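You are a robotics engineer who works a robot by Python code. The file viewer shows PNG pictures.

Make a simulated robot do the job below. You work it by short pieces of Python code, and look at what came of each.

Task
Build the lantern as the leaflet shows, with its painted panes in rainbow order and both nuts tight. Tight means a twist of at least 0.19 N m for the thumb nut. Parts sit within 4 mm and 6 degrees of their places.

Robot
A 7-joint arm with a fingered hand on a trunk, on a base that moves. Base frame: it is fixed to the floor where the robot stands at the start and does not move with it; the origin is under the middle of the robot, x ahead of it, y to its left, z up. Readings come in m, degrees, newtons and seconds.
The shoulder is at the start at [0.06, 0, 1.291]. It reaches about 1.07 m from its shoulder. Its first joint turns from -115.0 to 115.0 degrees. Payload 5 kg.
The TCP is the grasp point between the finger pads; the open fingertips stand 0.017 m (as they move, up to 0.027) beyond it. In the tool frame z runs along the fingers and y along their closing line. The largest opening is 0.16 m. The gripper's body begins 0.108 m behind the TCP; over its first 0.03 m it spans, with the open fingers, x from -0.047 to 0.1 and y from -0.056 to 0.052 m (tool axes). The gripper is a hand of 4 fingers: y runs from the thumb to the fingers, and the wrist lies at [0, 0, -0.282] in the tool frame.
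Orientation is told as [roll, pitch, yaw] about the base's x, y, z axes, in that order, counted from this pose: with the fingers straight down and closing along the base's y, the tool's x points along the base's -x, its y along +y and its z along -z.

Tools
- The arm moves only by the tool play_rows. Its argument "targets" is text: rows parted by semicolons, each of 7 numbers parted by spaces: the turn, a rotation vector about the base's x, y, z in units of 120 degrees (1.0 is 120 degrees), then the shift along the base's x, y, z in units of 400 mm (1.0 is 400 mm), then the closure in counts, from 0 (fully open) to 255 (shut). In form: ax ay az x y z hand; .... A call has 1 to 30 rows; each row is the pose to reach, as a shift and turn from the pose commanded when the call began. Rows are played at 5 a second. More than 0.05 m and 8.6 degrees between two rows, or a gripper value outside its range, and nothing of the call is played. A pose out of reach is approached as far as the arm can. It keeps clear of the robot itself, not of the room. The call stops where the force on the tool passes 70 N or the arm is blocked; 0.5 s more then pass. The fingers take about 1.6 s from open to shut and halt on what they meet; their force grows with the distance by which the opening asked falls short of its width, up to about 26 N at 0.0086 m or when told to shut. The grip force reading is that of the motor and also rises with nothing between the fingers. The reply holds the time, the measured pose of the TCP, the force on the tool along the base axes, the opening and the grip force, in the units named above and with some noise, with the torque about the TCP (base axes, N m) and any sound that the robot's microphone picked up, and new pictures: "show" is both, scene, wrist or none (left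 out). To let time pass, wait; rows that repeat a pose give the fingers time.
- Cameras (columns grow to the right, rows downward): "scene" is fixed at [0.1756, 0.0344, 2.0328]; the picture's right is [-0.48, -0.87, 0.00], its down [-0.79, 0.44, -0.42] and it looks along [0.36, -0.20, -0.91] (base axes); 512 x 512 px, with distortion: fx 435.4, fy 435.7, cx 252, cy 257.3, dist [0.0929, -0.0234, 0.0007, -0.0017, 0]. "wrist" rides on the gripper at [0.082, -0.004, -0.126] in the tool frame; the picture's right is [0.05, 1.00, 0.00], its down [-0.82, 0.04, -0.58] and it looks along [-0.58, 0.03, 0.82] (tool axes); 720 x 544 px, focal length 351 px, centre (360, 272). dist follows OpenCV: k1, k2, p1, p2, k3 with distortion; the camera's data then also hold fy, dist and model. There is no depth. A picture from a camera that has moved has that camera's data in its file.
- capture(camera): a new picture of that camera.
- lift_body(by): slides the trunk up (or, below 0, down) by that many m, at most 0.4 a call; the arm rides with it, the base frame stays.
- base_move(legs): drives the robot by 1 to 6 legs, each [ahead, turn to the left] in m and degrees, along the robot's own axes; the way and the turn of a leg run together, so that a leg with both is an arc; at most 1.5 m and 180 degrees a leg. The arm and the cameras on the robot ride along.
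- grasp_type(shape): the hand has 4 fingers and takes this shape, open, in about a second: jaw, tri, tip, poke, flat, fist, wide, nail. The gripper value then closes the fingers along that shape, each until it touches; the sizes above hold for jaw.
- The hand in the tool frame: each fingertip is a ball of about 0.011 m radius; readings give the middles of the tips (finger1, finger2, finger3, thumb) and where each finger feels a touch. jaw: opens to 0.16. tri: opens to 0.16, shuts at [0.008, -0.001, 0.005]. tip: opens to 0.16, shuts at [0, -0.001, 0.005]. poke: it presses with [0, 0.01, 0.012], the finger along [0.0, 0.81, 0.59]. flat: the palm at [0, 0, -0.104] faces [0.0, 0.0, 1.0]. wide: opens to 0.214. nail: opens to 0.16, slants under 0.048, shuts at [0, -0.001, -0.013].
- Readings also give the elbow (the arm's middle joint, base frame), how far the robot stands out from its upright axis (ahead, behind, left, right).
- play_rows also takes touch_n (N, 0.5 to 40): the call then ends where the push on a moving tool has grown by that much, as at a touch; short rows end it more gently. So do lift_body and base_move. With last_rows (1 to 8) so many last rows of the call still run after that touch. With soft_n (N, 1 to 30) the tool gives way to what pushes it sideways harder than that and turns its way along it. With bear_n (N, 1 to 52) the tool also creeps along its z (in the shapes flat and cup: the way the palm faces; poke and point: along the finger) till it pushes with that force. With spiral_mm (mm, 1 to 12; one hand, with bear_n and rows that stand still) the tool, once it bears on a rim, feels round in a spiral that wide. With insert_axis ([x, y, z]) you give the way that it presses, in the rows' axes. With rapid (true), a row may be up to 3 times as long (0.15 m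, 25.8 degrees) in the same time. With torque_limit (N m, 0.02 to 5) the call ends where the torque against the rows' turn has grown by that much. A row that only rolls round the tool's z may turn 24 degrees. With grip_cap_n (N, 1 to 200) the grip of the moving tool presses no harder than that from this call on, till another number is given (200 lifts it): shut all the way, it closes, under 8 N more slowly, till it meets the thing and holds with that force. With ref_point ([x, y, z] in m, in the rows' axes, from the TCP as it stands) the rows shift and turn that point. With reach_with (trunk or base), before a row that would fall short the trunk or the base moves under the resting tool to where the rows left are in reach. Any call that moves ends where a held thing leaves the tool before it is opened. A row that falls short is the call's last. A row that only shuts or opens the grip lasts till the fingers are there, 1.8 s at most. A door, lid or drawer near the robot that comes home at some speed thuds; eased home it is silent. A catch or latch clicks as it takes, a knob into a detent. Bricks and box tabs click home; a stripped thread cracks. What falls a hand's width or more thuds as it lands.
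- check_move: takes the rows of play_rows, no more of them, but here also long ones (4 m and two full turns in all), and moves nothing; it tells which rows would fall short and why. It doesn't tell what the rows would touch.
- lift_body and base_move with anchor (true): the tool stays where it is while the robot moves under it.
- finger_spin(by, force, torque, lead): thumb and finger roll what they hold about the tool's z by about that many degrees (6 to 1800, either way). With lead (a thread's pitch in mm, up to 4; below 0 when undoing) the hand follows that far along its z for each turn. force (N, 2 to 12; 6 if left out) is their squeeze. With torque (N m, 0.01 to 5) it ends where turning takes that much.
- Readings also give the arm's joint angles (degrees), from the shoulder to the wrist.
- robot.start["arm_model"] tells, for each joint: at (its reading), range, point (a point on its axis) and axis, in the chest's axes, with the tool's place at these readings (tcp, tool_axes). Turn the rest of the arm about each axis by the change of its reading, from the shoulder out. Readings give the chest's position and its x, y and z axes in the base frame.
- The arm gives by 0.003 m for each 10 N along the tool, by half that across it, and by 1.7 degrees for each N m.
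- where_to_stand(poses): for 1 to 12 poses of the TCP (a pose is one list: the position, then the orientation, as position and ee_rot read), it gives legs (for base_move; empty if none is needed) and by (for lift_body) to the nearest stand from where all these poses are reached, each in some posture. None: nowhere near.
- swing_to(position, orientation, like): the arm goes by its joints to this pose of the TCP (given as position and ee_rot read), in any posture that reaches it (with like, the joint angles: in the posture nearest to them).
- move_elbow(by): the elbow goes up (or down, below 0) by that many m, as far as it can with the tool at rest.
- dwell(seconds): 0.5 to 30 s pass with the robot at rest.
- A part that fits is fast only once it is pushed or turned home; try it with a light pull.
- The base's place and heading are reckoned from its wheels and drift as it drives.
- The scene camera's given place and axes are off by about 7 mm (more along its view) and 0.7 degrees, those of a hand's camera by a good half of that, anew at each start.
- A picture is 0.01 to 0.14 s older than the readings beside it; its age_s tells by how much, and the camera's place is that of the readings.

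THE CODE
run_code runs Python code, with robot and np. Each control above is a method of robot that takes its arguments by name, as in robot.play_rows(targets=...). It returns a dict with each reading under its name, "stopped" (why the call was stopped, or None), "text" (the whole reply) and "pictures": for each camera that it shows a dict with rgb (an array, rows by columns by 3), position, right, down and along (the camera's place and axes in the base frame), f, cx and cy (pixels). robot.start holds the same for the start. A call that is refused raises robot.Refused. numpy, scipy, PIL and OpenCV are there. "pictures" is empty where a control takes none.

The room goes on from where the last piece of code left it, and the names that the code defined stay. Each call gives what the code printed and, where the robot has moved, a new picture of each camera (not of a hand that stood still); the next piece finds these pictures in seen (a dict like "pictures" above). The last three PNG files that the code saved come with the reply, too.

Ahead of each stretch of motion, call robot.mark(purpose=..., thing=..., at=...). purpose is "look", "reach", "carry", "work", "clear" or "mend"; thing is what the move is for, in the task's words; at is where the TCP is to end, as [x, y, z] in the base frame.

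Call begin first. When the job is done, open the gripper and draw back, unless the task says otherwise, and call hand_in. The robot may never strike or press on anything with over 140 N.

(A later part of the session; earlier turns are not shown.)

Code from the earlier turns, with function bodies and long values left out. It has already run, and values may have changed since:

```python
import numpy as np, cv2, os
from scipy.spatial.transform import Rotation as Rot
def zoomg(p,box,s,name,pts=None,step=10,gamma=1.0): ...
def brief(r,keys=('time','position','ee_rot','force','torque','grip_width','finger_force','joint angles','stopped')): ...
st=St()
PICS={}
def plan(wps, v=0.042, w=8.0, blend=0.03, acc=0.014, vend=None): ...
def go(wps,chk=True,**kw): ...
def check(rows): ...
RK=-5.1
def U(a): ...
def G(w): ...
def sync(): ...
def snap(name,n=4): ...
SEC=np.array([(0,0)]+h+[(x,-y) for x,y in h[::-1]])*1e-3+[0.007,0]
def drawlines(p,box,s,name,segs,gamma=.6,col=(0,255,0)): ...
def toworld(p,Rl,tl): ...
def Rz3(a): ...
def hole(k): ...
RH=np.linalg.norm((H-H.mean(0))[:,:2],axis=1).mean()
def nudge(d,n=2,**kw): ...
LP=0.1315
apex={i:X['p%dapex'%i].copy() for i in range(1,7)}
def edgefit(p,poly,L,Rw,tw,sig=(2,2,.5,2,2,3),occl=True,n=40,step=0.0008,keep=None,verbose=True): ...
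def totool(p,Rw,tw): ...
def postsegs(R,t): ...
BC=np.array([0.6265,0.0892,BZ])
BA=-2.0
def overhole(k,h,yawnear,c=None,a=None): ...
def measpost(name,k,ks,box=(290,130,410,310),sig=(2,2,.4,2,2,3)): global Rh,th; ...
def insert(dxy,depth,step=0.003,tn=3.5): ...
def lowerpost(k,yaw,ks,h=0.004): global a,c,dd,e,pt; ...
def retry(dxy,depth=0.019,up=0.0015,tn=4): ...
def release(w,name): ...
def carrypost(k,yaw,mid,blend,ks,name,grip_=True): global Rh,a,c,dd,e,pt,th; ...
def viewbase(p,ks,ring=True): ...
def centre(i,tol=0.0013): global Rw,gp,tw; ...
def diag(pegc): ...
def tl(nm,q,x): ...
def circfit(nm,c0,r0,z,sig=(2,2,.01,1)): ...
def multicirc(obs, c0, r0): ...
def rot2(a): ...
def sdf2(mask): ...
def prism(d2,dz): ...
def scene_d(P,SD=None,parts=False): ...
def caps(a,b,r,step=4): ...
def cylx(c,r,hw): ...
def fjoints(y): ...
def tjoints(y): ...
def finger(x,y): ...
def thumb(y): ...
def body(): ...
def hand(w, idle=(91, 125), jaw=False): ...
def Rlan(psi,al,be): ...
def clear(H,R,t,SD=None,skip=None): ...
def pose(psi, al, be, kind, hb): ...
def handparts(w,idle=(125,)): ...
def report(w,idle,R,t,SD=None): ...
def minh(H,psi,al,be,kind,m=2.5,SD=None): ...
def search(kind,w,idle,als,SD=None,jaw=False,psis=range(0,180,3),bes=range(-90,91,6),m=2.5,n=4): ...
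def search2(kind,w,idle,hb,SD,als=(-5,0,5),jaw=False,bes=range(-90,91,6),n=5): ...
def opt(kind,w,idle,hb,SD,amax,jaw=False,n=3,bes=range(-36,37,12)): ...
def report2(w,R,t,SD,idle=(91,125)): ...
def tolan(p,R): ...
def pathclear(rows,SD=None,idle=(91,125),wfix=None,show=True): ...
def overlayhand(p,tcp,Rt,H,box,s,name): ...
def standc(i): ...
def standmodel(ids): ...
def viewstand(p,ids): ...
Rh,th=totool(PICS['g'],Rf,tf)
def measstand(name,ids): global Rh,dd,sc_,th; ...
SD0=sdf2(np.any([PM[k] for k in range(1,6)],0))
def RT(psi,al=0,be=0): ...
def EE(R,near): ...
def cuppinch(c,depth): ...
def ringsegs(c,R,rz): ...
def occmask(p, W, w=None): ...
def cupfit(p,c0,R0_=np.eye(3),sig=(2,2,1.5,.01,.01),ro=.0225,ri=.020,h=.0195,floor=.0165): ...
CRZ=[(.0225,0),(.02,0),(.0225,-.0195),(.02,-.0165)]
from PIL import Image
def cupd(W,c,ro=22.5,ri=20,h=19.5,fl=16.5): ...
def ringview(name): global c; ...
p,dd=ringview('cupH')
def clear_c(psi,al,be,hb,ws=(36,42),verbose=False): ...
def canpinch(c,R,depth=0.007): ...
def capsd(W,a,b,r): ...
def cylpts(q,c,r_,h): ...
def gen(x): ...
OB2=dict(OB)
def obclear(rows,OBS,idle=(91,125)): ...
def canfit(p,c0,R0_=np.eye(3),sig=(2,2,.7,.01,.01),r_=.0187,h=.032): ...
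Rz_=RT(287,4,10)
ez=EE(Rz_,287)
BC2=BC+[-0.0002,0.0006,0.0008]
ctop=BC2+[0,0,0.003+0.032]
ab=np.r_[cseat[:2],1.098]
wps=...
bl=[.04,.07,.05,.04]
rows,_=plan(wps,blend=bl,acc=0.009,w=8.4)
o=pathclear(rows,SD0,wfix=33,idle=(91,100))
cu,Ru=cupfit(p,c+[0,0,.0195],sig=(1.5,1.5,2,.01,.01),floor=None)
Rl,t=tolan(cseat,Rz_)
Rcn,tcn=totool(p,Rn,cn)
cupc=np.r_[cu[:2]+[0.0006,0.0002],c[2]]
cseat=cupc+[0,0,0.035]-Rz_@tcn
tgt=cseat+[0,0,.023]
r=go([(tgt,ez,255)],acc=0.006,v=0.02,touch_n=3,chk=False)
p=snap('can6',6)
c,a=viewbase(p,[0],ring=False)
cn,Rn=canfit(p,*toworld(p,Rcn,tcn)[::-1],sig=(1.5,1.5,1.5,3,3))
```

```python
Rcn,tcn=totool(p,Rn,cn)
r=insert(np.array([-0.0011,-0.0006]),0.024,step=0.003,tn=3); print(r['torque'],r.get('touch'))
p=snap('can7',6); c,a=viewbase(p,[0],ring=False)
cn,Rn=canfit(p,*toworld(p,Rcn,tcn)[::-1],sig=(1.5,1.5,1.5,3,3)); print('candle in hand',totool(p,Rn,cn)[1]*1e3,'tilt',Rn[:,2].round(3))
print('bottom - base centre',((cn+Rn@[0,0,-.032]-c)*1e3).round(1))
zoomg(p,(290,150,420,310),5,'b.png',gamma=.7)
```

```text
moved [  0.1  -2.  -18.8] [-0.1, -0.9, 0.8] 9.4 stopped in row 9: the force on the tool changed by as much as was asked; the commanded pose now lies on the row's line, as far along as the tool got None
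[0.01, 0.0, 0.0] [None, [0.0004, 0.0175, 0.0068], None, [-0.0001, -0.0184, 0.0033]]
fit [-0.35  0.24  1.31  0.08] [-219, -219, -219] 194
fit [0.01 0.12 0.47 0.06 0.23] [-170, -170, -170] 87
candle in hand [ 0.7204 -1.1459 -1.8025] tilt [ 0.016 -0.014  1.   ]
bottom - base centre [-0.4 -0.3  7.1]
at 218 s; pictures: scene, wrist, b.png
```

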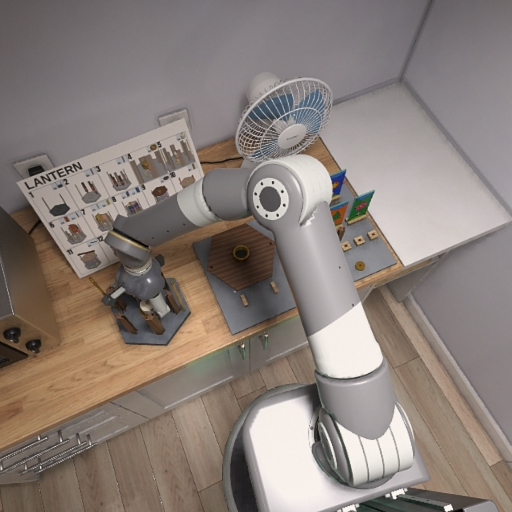

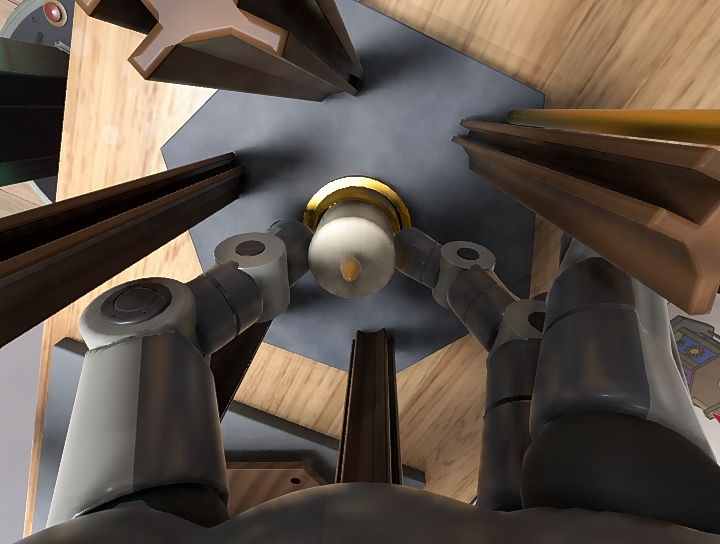

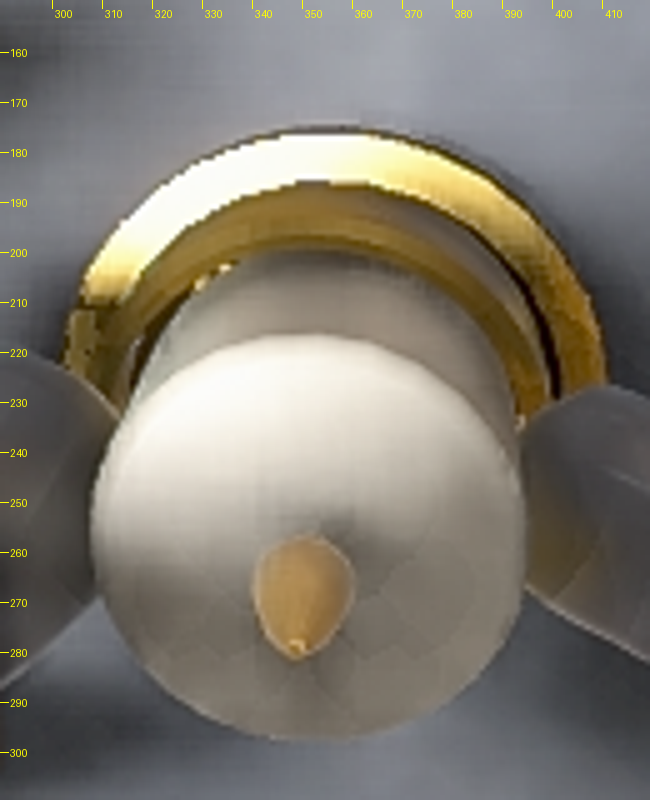

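```python
print({k:np.round(v,4) for k,v in (apex.items() if isinstance(apex,dict) else enumerate(apex))})
r=release(0.0405,'candle'); print(r.get('touch'),r['fingertips'])
p=snap('can8',3); zoomg(p,(290,150,420,310),5,'b.png',gamma=.7)
p0=st.p.copy(); up=np.r_[cseat[:2]+[0.0005,0],1.10]; print(p0,up)
pre=[(up,ez,G(.0405)),(up+[0,0,.09],ez,G(.04)),([0.58,-0.15,1.19],(275,4,-2),G(.036))]
rows,_=plan(pre,blend=[.01,.035],acc=0.008); o=pathclear(rows,SD0,idle=(108,125))
```

```text
{1: array([ 0.546 , -0.3315,  1.065 ]), 2: array([ 0.542 , -0.3756,  1.065 ]), 3: array([ 0.5382, -0.4194,  1.065 ]), 4: array([ 0.5342, -0.4637,  1.065 ]), 5: array([ 0.5304, -0.5072,  1.065 ]), 6: array([ 0.5263, -0.5511,  1.065 ])}
released 219.1 0.0391 [-0.2, -0.4, -0.5]
None [[0.0307, 0.1171, -0.0079], [0.0003, 0.0296, 0.0074], [-0.0298, 0.1183, -0.0094], [-0.0003, -0.0318, 0.0043]]
[0.6273 0.0887 0.9645] [0.6273 0.0895 1.1   ]
clear post [4, 4, 4, 8, 14, 33, 67, 102, 114, 114, 121, 132, 144, 158, 99, 99] 
      rod  [18, 18, 18, 19, 23, 24, 33, 50, 41, 40, 55, 82, 108, 129, 99, 99] plate/counter [23. 35.]
at 219 s; pictures: scene, wrist, b.png
```

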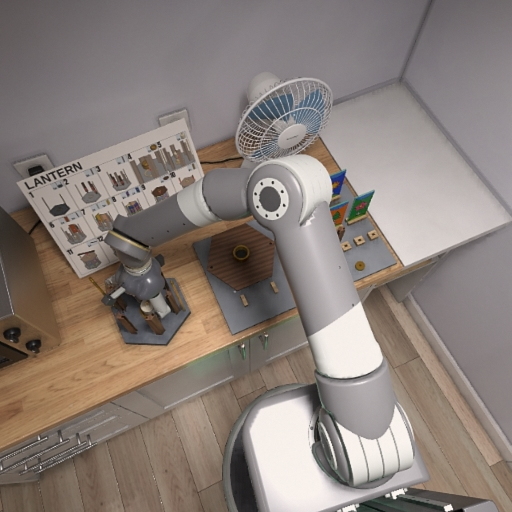

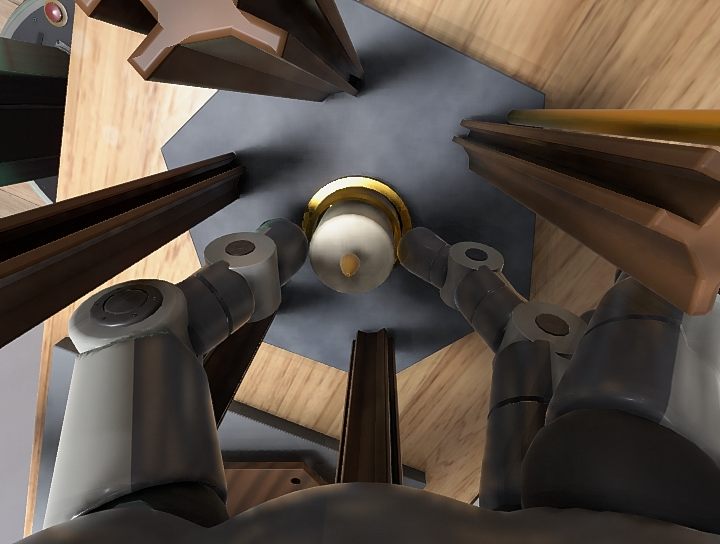

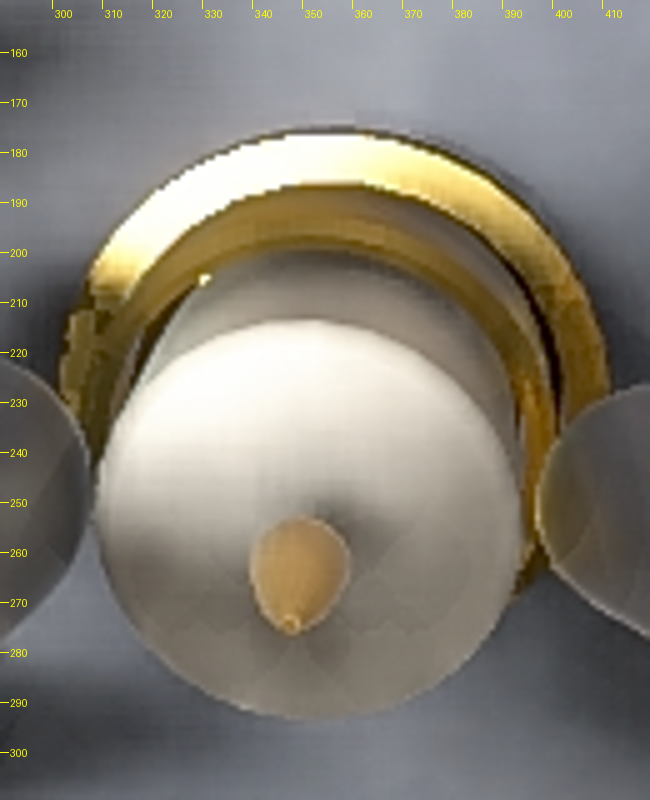

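```python
gp=apex[3]-0.0058*U(RK); gp[2]=1.055; yaw=270+RK+2
robot.mark(purpose='reach',thing='back post',at=list(gp))
wps=pre+[([gp[0],gp[1],1.15],yaw,G(.038)),(gp,yaw,G(.038))]
r=go(wps,blend=[.01,.035,.07,.045],acc=0.008); sync(); brief(r); print(r.get('touch'))
E=snap('pre3b',4); Rw,tw=edgefit(E,SEC,LP,Rz3(RK+3),apex[3]-0.007*U(RK),sig=(2,2,.2,.7,.7,3))
print(tw,Rot.from_matrix(Rw).as_rotvec(degrees=True))
ang=np.degrees(np.arctan2(Rw[1,0],Rw[0,0])); gp=tw+0.0012*U(ang); gp[2]=1.055; print('hand - target',((st.p-gp)*1e3).round(1),'tool',(st.R.T@(st.p-gp)*1e3).round(1),ang,st.yaw)
drawlines(E,(280,130,420,320),5,'a.png',postsegs(Rw,tw))
```

```text
{'time': 224.5, 'position': [0.5328, -0.4189, 1.0536], 'ee_rot': [-0.3, 0.2, -93.3], 'force': [0.8, 0.7, -0.5], 'torque': [-0.03, 0.02, -0.03], 'grip_width': 0.0374, 'finger_force': 0.1, 'joint angles': [54.4, 34.2, 39.7, 113.6, -44.7, 50.7, -19.3], 'stopped': None}
None
edgefit [ 0.83 -0.47 -0.06  0.04 -0.18  1.69] [-761, -761, -761, -761, -761, -761] 410
[ 0.532  -0.4193  1.0649] [ 0.0364 -0.1837 -0.4069]
hand - target [ 0.3 -0.6 -1.1] tool [-0.6  0.3  1.1] -0.4069125610529458 266.7885752930572
at 225 s; pictures: scene, wrist, a.png
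```

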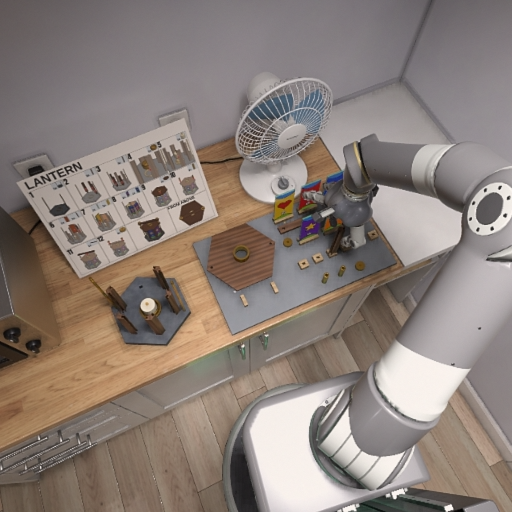

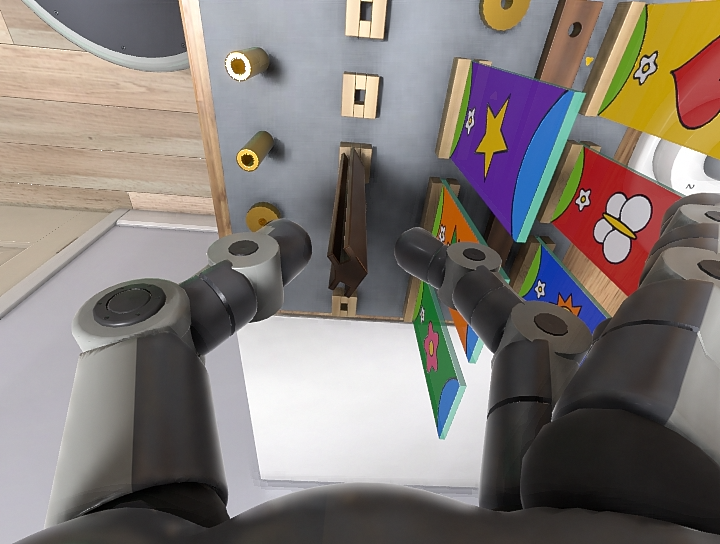

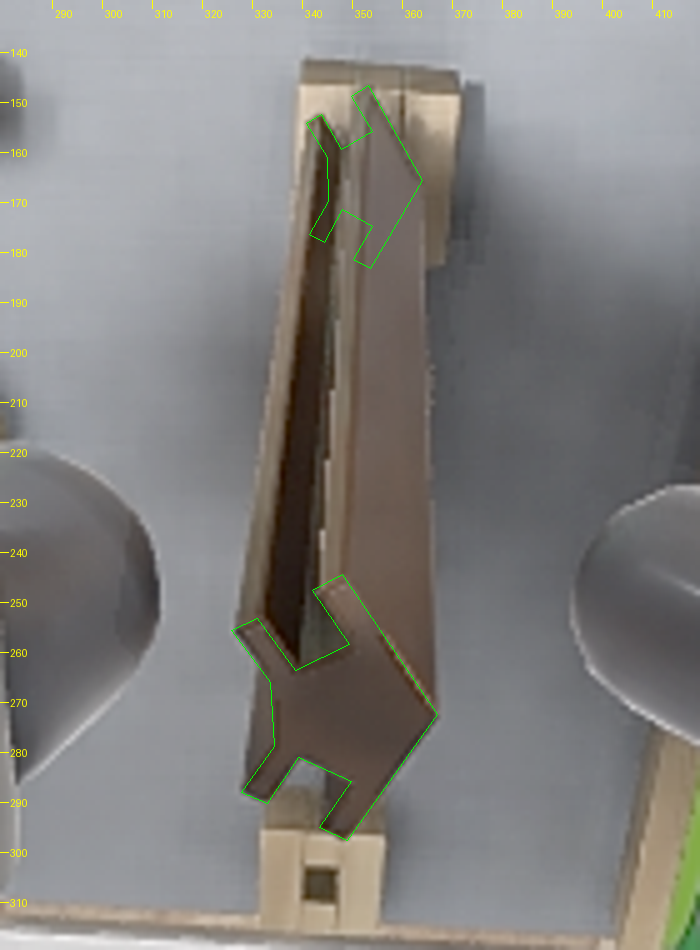

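```python
mid=lambda p,pt,e:[([0.555,-0.35,1.20],None,255),([0.67,0.0,1.225],e,255),(np.r_[pt[:2],1.225],e,255)]
carrypost(0,268,mid,[.06,.04,.025],[0],'back post')
```

```text
t 226.8 w 0.0103 F 12.9 touch [None, [0.001, 0.0052, 0.0062], None, [0.0006, -0.0087, 0.0044]] tips [[0.0304, 0.1046, 0.0002], [-0.0003, 0.0134, 0.0062], [-0.0301, 0.1054, 0.0002], [0.0004, -0.0191, 0.0041]] force [0.5, 0.0, 0.2] None
{'time': 231.7, 'position': [0.6962, 0.0879, 1.0822], 'ee_rot': [1.9, 0.1, -95.0], 'force': [-0.1, -0.1, 0.3], 'torque': [0.0, 0.0, 0.0], 'grip_width': 0.0107, 'finger_force': 5.9, 'joint angles': [-4.9, 46.4, 44.9, 90.7, -56.9, 67.3, 34.8], 'stopped': None}
[-0.3232  1.2866 -0.3412] [None, [0.0006, 0.0044, 0.0047], None, [0.0009, -0.0083, 0.0039]]
fit [ 0.55  0.25 -0.43 -0.  ] [-595, -595, -595] 314
edgefit [-1.24 -0.69  0.09  0.25  1.81  0.2 ] [-770, -770, -770, -770, -770, -770] 399
peg-hole mm [-7.1  1.3 20.3] rot [ 0.4  2.  -0.1] top in hand [ -0.4  -0.4 -10.8]
at 232 s; pictures: scene, wrist, a.png
```

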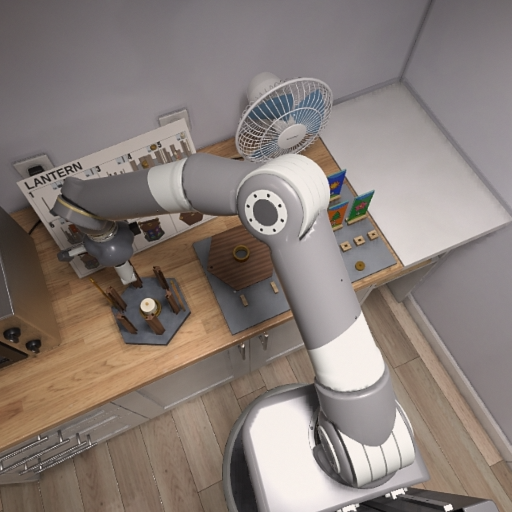

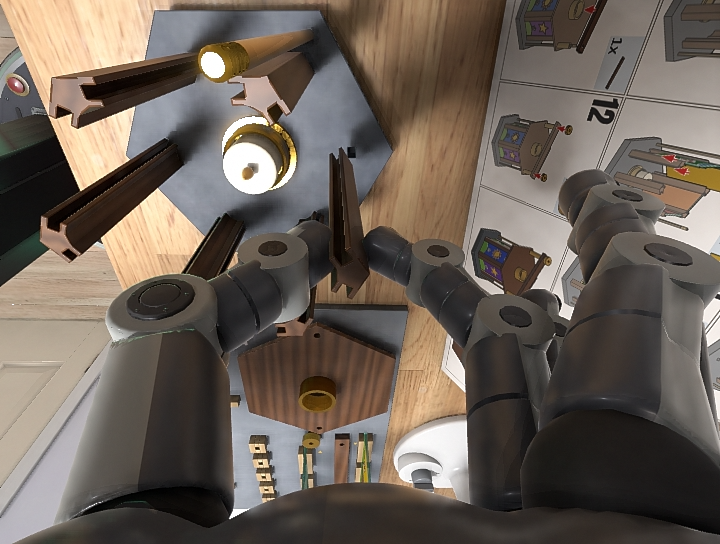

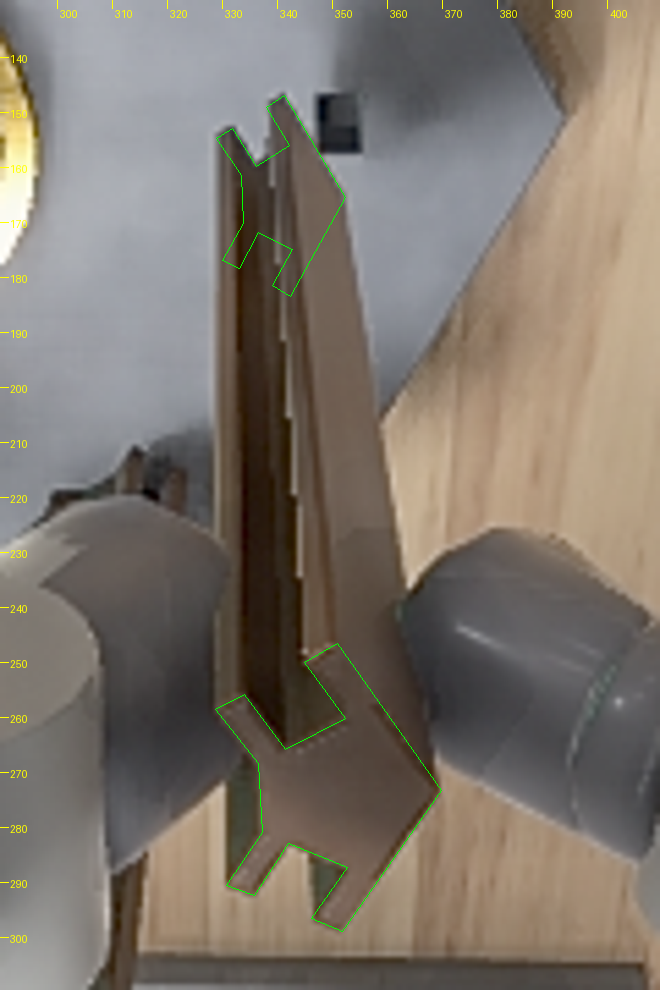

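```python
lowerpost(0,268,[0])
```

```text
[1.1031 0.583  2.1607] [None, [0.0011, 0.005, 0.0057], None, [0.0011, -0.0085, 0.0041]] [0.6, -0.1, 0.8]
fit [-0.18 -0.08  0.58  0.05] [-532, -532, -532] 314
edgefit [ 0.   -0.03  0.03  0.2   0.12 -0.19] [-757, -757, -757, -757, -757, -757] 398
peg-hole mm [1.4 0.7 5.2] rot [-0.1  0.2 -0.2] top in hand [ -0.4  -0.4 -10.8]
at 233 s; pictures: scene, wrist, a.png
```

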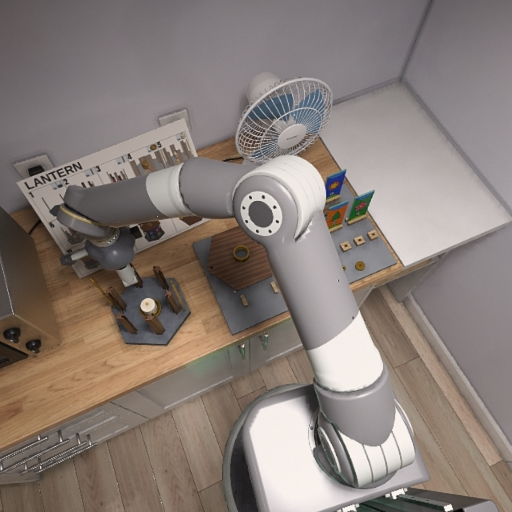

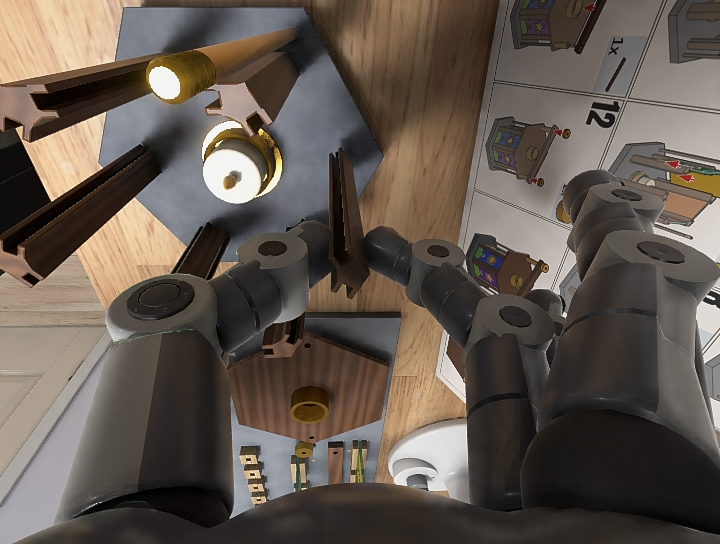

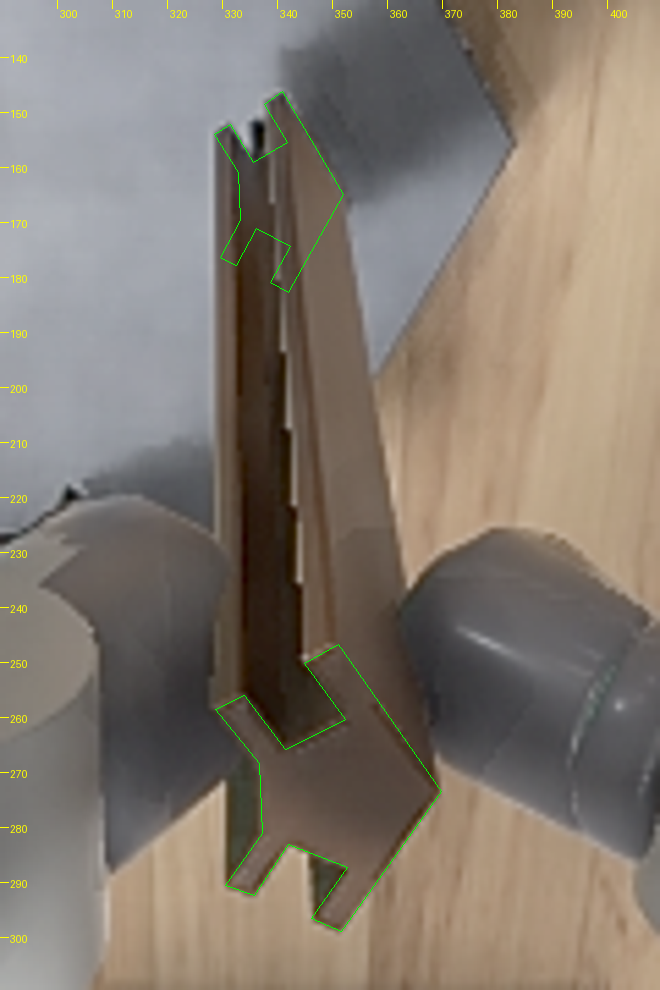

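```python
r=insert(-dd,0.0215); c,a,dd=measpost('in0c',0,[0],sig=(2,2,.4,2,2,3))
```

```text
moved [-2.9 -1.2 -8. ] [-0.2, -0.6, 0.0] 6.0 stopped in row 6: the force on the tool changed by as much as was asked; the commanded pose now lies on the row's line, as far along as the tool got None
fit [ 0.82 -1.23 -0.12  0.06] [-498, -498, -498] 314
edgefit [ 1.29  5.6  -0.07 -1.12  1.91 17.83] [-672, -666, -666, -665, -665, -664] 394
peg-hole mm [-5.3  2.5 -2.1] rot [-1.2  2.  17.7] top in hand [  5.3   0.6 -10.7]
at 234 s; pictures: scene, wrist, a.png
```

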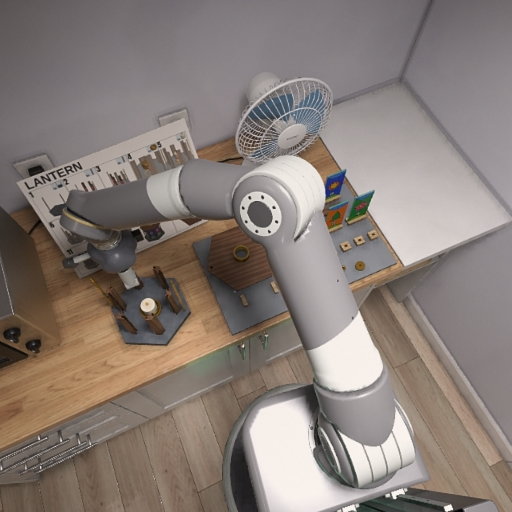

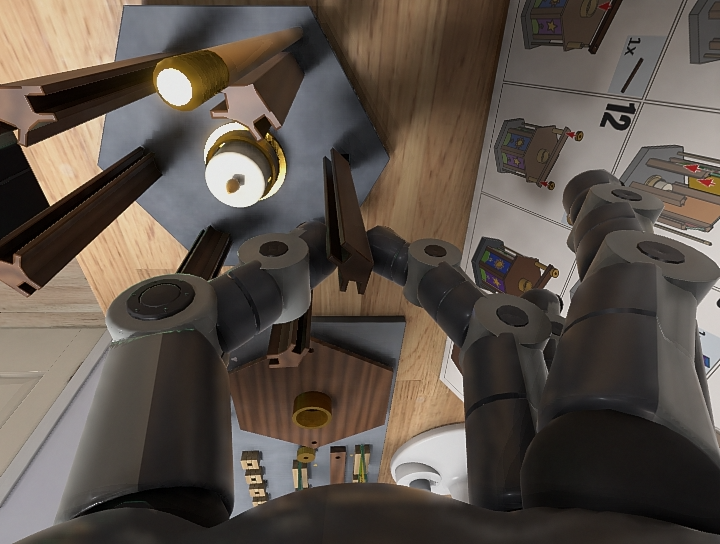

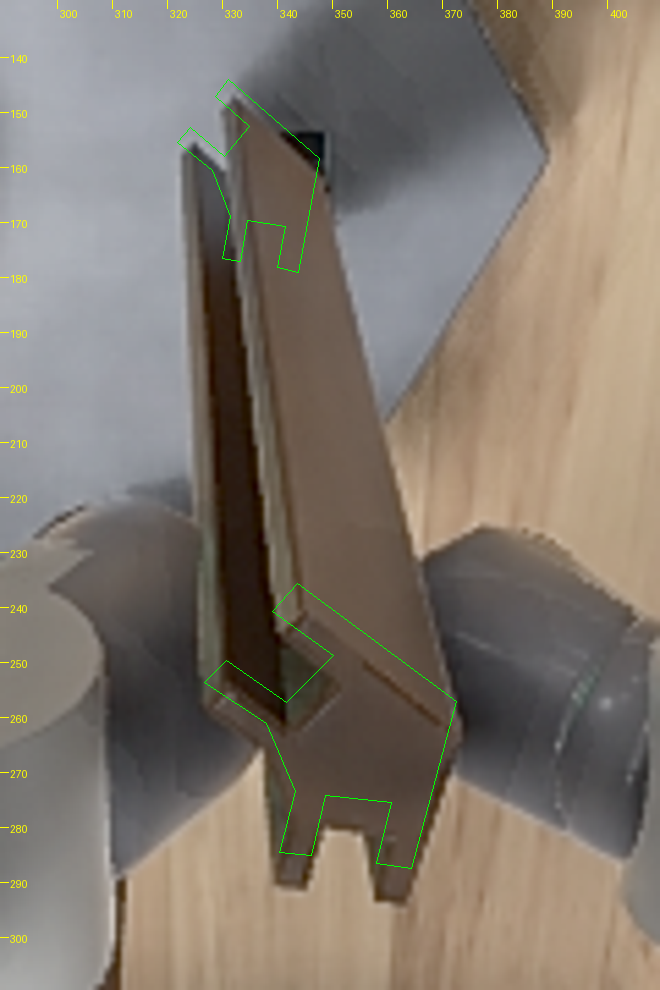

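```python
print(r['touch'],r['fingertips'],r['grip_width'],r['force'],r['torque'])
th[2]=-0.0135
c,a,dd=measpost('in0c',0,[0],sig=(1.5,1.5,2,1.5,1.5,3))
print(Rot.from_matrix(Rh@Rot.from_matrix(totool(PICS['near0'],np.eye(3),np.zeros(3))[0]).as_matrix().T).as_rotvec(degrees=True))
```

```text
[None, [0.0016, 0.0043, 0.0061], None, [0.0014, -0.0076, 0.004]] [[0.0303, 0.0945, 0.0053], [-0.0008, 0.0117, 0.0067], [-0.0301, 0.0941, 0.0046], [0.0006, -0.018, 0.0035]] 0.0095 [-0.2, -0.6, 0.0] [0.01, 0.02, -0.01]
fit [ 0.83 -1.23 -0.11  0.06] [-499, -499, -499] 314
edgefit [ 0.01  0.56  1.78 -0.6   0.01 -1.17] [-727, -727, -727, -727, -727, -725] 361
peg-hole mm [-5.2  1.7  2.5] rot [-1.8  2.  16.6] top in hand [  5.8   0.6 -15.3]
[  1.7674  -0.9669 -14.6496]
at 234 s; pictures: a.png
```

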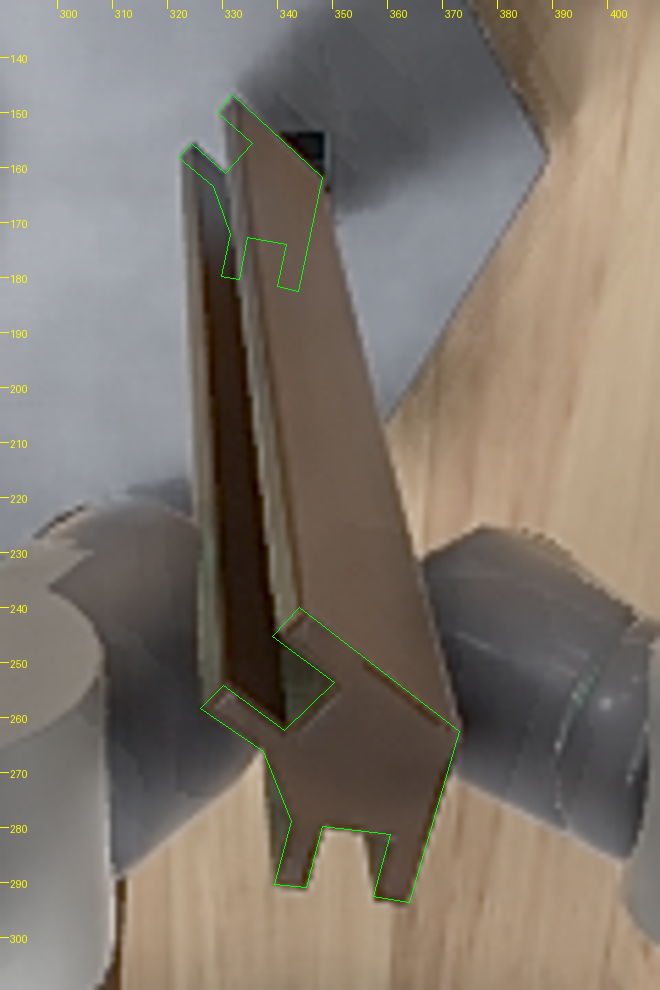

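```python
robot.mark(purpose='mend',thing='back post',at=list(overhole(0,-0.0145,250,c,a)[0]))
pt,e=overhole(0,0.0055,250,c,a); print(pt,e,st.p)
r=go([(pt,e,255)],acc=0.012,chk=False); sync(); print((st.p-pt)*1e3,r['touch'],r['force'],r['finger_force'],r['grip_width'])
c,a,dd=measpost('near0c',0,[0],sig=(2,3,1,2,2,7))
```

```text
[0.6973 0.0803 1.0622] [248.6057   1.7407   5.3139] [0.6975 0.0866 1.0592]
[-0.2785 -1.6565 -0.8589] [None, [0.0023, 0.0038, 0.0059], None, [0.0011, -0.0077, 0.0041]] [1.5, 0.2, 0.1] 6.0 0.008
fit [ 0.79 -1.1  -0.5   0.05] [-522, -522, -522] 314
edgefit [-0.29  0.18 -0.32 -0.3  -0.77  0.54] [-740, -740, -740, -740, -740, -740] 363
peg-hole mm [ 1.8 -2.1  4.8] rot [-0.2 -0.9  0.8] top in hand [  5.9   0.2 -15. ]
at 236 s; pictures: scene, wrist, a.png
```

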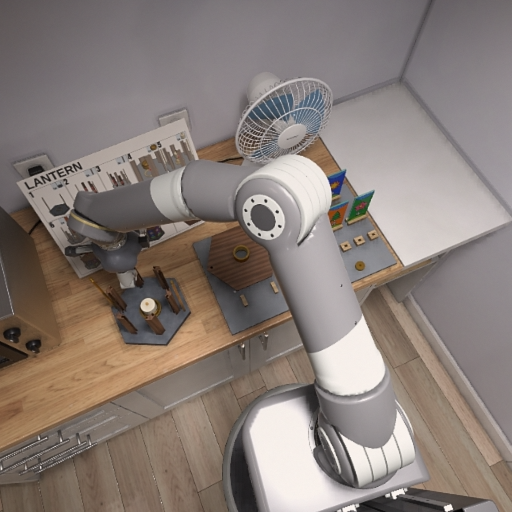

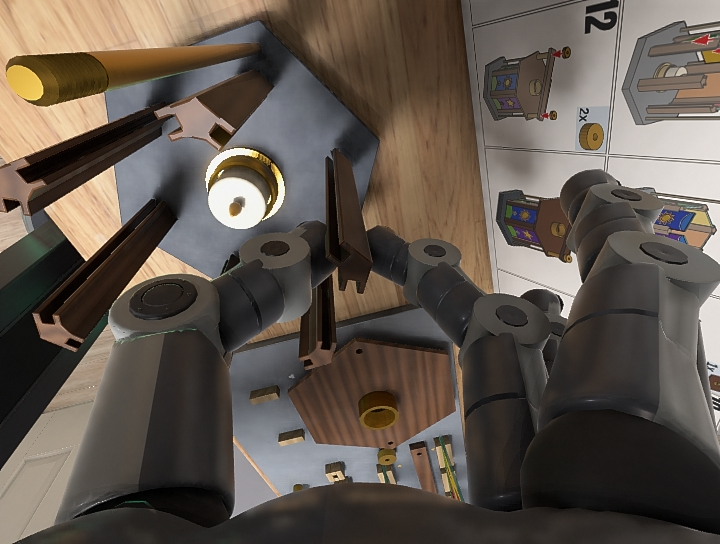

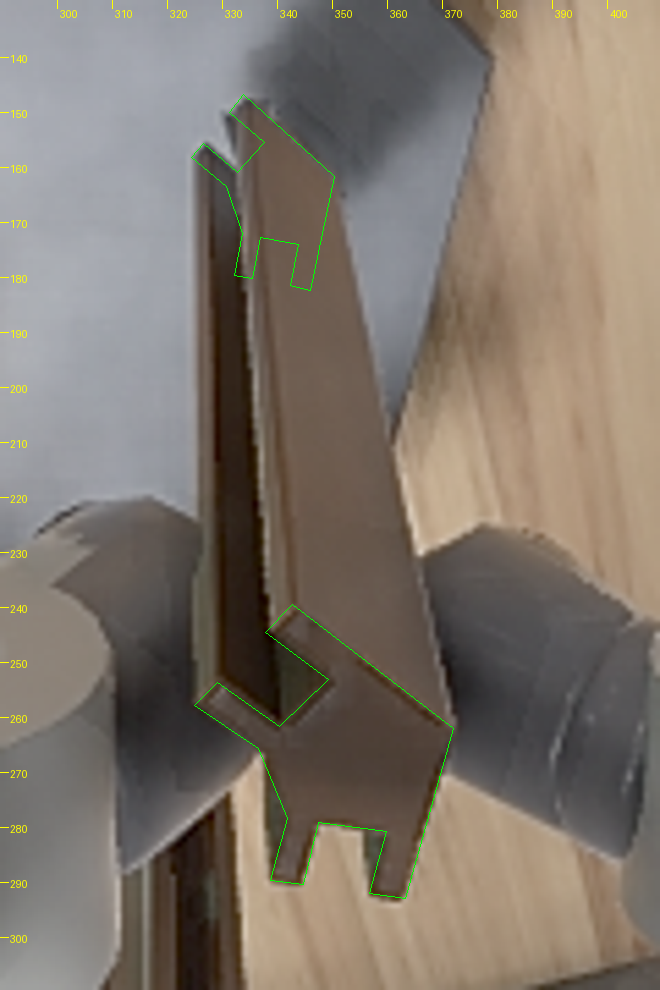

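```python
nudge([-dd[0]*1e3,-dd[1]*1e3,-1.5],n=1)
c,a,dd=measpost('near0d',0,[0],sig=(1.5,1.5,.7,1,1,3))
```

```text
asked [-1.8  2.1 -1.5] moved [-2.7  1.3 -1.5] [-6.4, 44.2, 40.5, 96.1, -55.6, 57.4, 56.5] [-0.4, 1.2, 1.0] None
fit [-0.38 -1.02 -0.26 -0.01] [-519, -519, -519] 314
edgefit [-0.04 -0.   -0.04 -0.14 -0.19  0.19] [-739, -739, -739, -739, -739, -739] 361
peg-hole mm [ 0.9 -1.3  3. ] rot [-0.4 -1.2  1.2] top in hand [  5.9   0.2 -15. ]
at 237 s; pictures: scene, wrist, a.png
```

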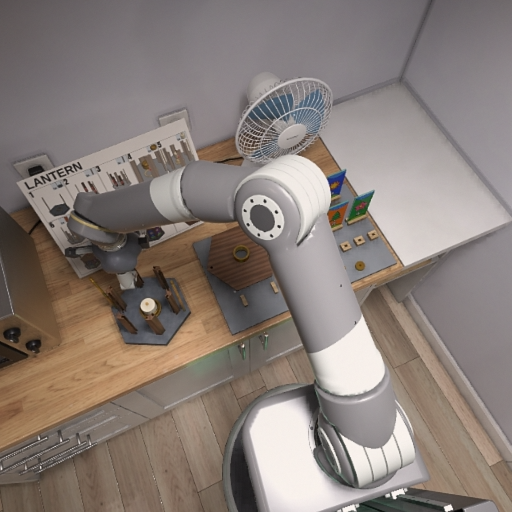

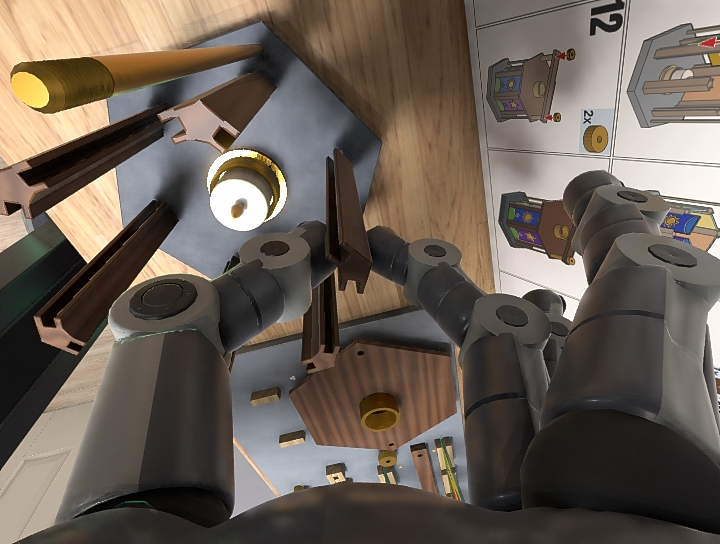

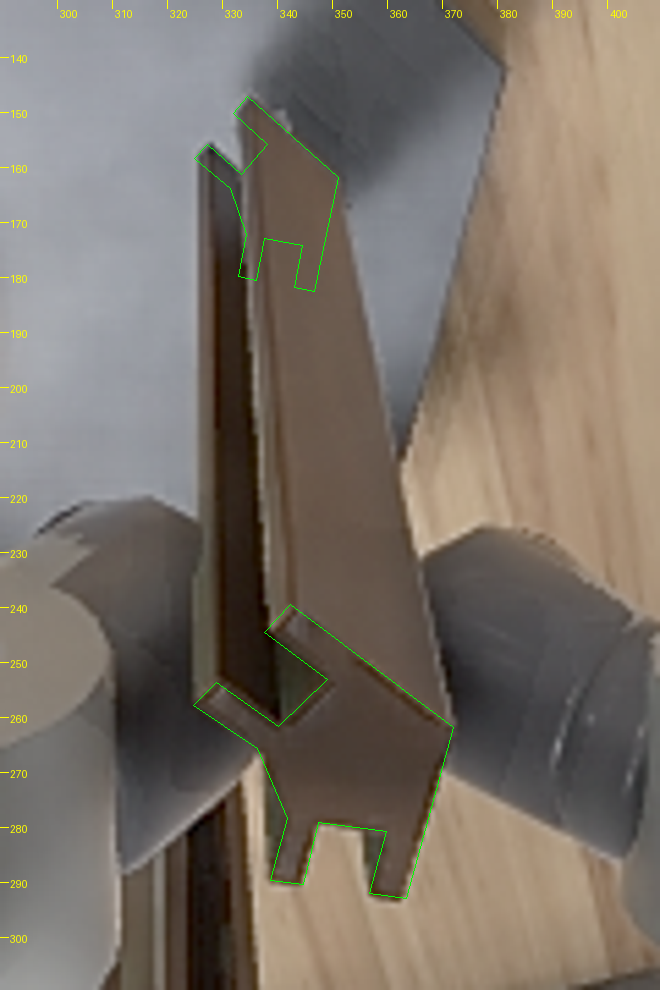

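```python
r=retry(np.array([-0.0011,0.0014]),0.0175,0.0015,3); c,a,dd=measpost('in0d',0,[0],sig=(1.5,2,1.5,1.5,1.5,4))
```

```text
moved [  0.3   4.6 -16. ] [0.3, 0.3, 1.5] 5.6 None
fit [ 0.6   0.65  0.33 -0.  ] [-466, -466, -466] 314
edgefit [-0.18 -0.05 -0.05 -0.54 -0.15 -0.14] [-683, -683, -683, -683, -683, -683] 360
peg-hole mm [  0.3   0.4 -13.6] rot [-0.8 -1.4  1. ] top in hand [  5.8   0.  -14.9]
at 238 s; pictures: scene, wrist, a.png
```

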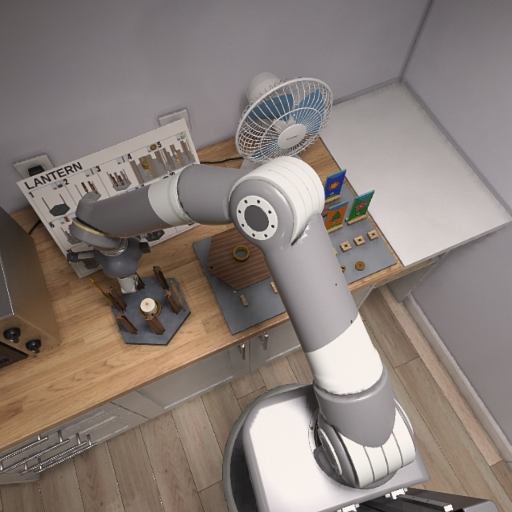

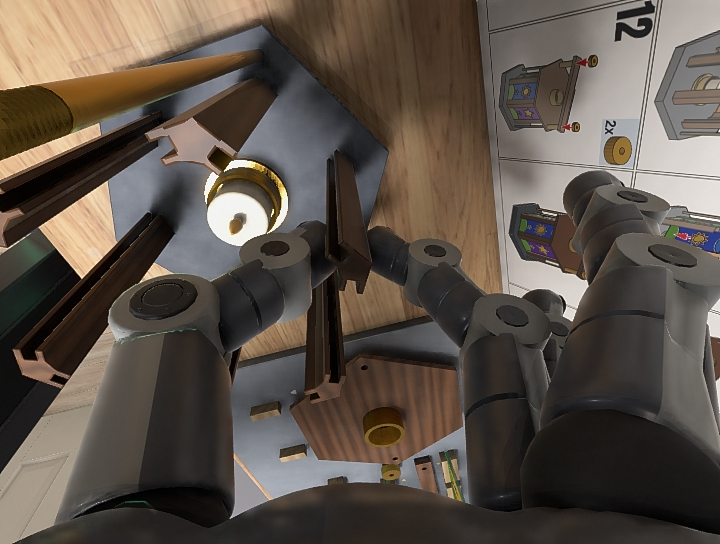

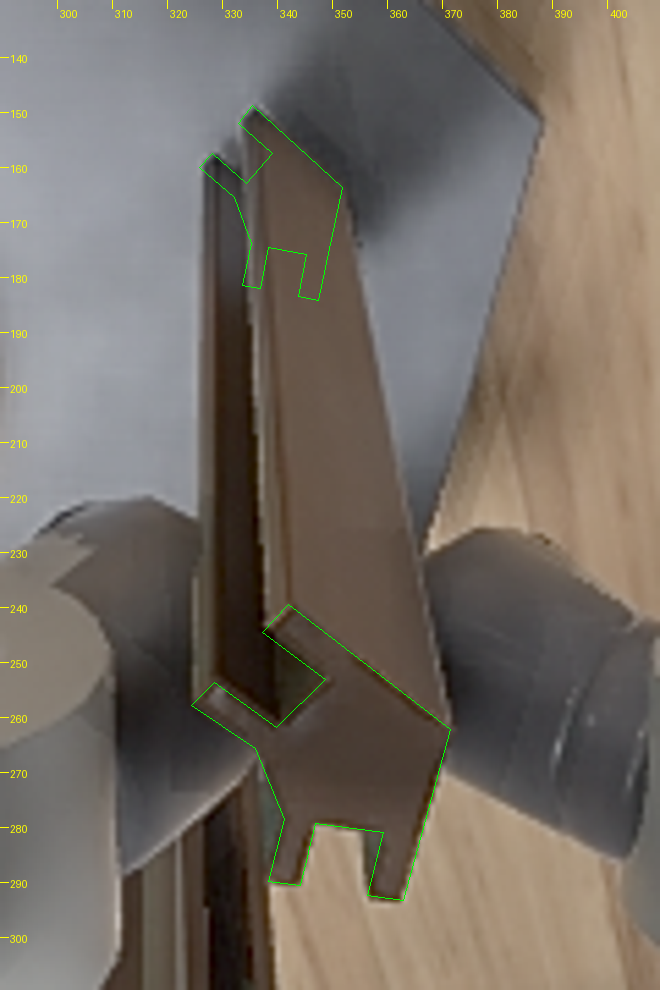

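```python
robot.mark(purpose='carry',thing='back post',at=list(st.p+[0.0025,-0.0015,-0.001]))
r=insert(np.array([0.0025,-0.0015]),0.003,step=0.0015,tn=3); c,a,dd=measpost('in0e',0,[0],sig=(1.5,2,1.5,1.5,1.5,4))
```

```text
moved [ 2.  -2.5 -1.8] [-0.8, -0.2, 4.6] 13.2 None None
fit [ 1.25  0.21  0.33 -0.05] [-469, -469, -469] 314
edgefit [ 0.81 -0.01  1.67  0.86  1.09 -1.74] [-690, -690, -690, -690, -690, -690] 359
peg-hole mm [ -0.2   0.6 -13.8] rot [ 0.1 -0.3 -0.7] top in hand [  6.1   0.9 -16.5]
at 239 s; pictures: scene, wrist, a.png
```

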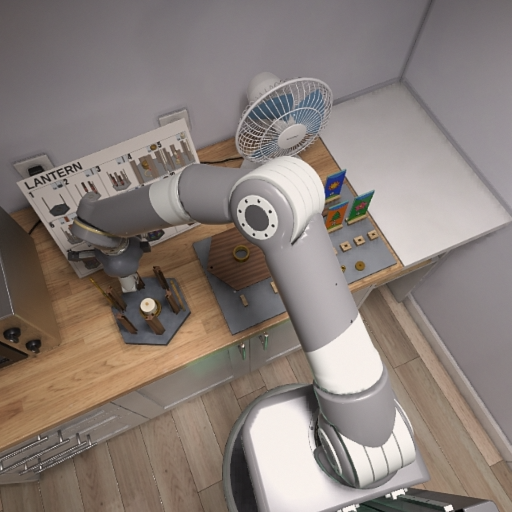

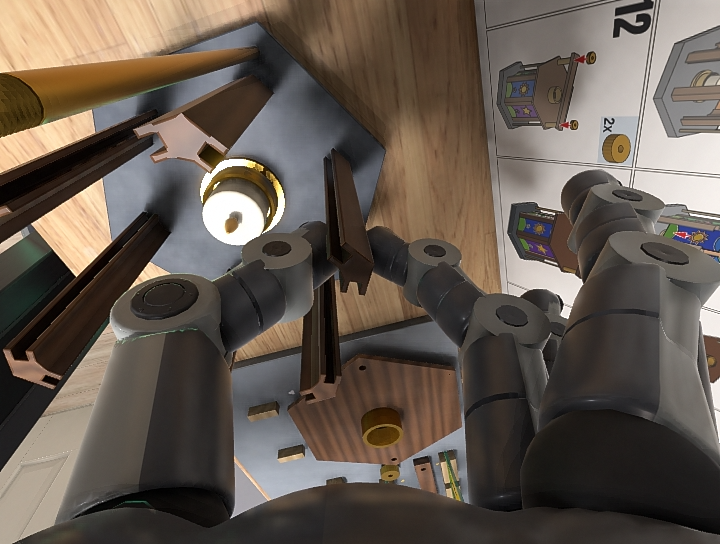

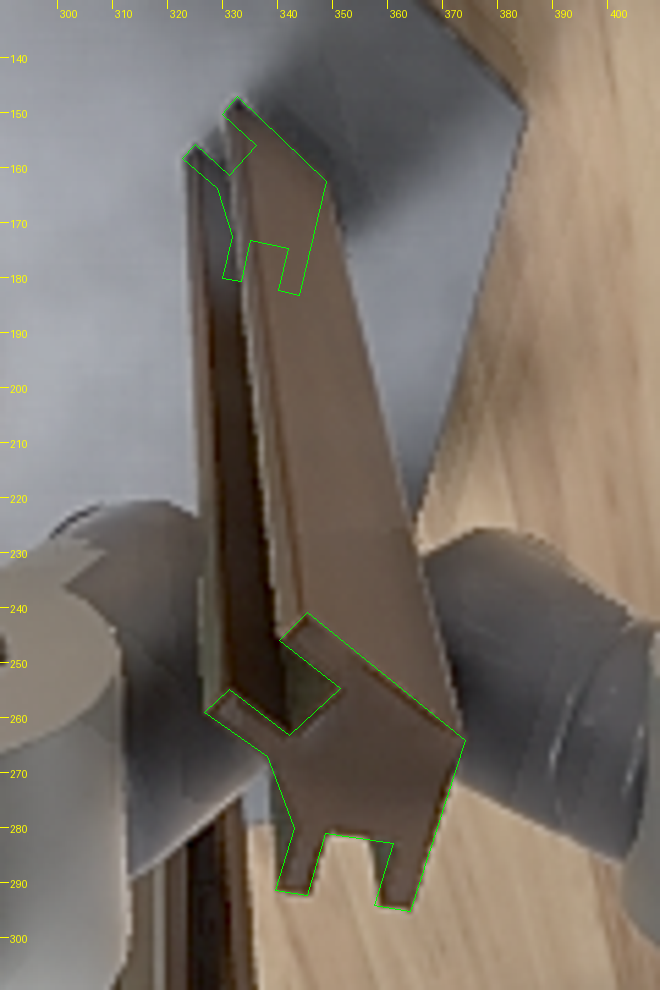

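```python
r=release(0.034,'back post'); print(r.get('touch'))
p=snap('rel0c',4); c,a=viewbase(p,[]); 
for k in (0,1,5,3):
    Rk_,tk_=edgefit(p,SEC,LP,Rz3(a+60*k),c+RH*U(a+60*k)+[0,0,LP],sig=(2,2,1.5,1,1,3)); print(k,((tk_-c-RH*U(a+60*k)-[0,0,LP])*1e3).round(1))
am=robot.start['arm_model']; print([j['range'] for j in am['joints']] if 'joints' in am else am)
ims=[PICS[k]['rgb'] for k in ('parts0','parts1','lift2','pre6')]
Image.fromarray(np.vstack([np.hstack(ims[:2]),np.hstack(ims[2:])])).save('a.png')
zoomg(PICS['scene0'],(220,60,360,230),6,'b.png')
```

```text
released 241.2 0.0343 [-0.7, -0.8, 0.6]
None
fit [ 1.22  0.26  0.02 -0.06] [-438, -438, -438] 276
edgefit [-0.49  0.19  1.02  0.21 -0.09 -0.4 ] [-841, -841, -841, -841, -841, -833] 407
0 [-0.5  0.2  1. ]
edgefit [-0.18  0.46  1.31 -0.05 -0.04  0.01] [-866, -866, -866, -866, -866, -855] 372
1 [-0.5  0.1  1.3]
edgefit [ 0.23 -0.48  0.69  0.23  0.23 -0.06] [-933, -933, -933, -933, -933, -933] 465
5 [-0.3 -0.4  0.7]
edgefit [ 1.88  1.47 -0.13  0.84 -1.74  2.77] [-1127, -1127, -1123, -1123, -1123, -1123] 541
3 [-1.9 -1.4 -0.1]
{'at': [54.85, 16.8, -49.43, 110.28, -4.49, 69.86, 140.07], 'range': [[-112.0, 112.0], [-18.0, 155.0], [-147.0, 147.0], [2.0, 147.0], [-164.0, 164.0], [-164.0, 164.0], [-172.0, 172.0]], 'point': [[0.06, 0.0001, -0.0999], [0.06, 0.0001, 0.0001], [0.0793, -0.0273, 0.1112], [0.114, -0.1287, 0.363], [0.0783, -0.2518, 0.332], [-0.003, -0.4672, 0.1962], [-0.003, -0.4673, 0.1262]], 'axis': [[0.0, -0.0001, -1.0], [0.8176, 0.5758, 0.0], [0.1664, -0.2362, 0.9573], [0.9504, -0.2202, -0.2195], [-0.3041, -0.8059, -0.5081], [0.664, -0.5559, -0.5001], [-0.0001, -0.0003, -1.0]], 'slides': [False, False, False, False, False, False, False], 'tcp': [-0.003, -0.4673, -0.0855], 'tool_axes': [[-1.0, -0.0001, 0.0001],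 [-0.0001, 1.0, -0.0003], [-0.0001, -0.0003, -1.0]]}
at 241 s; pictures: scene, wrist, a.png, b.png
```

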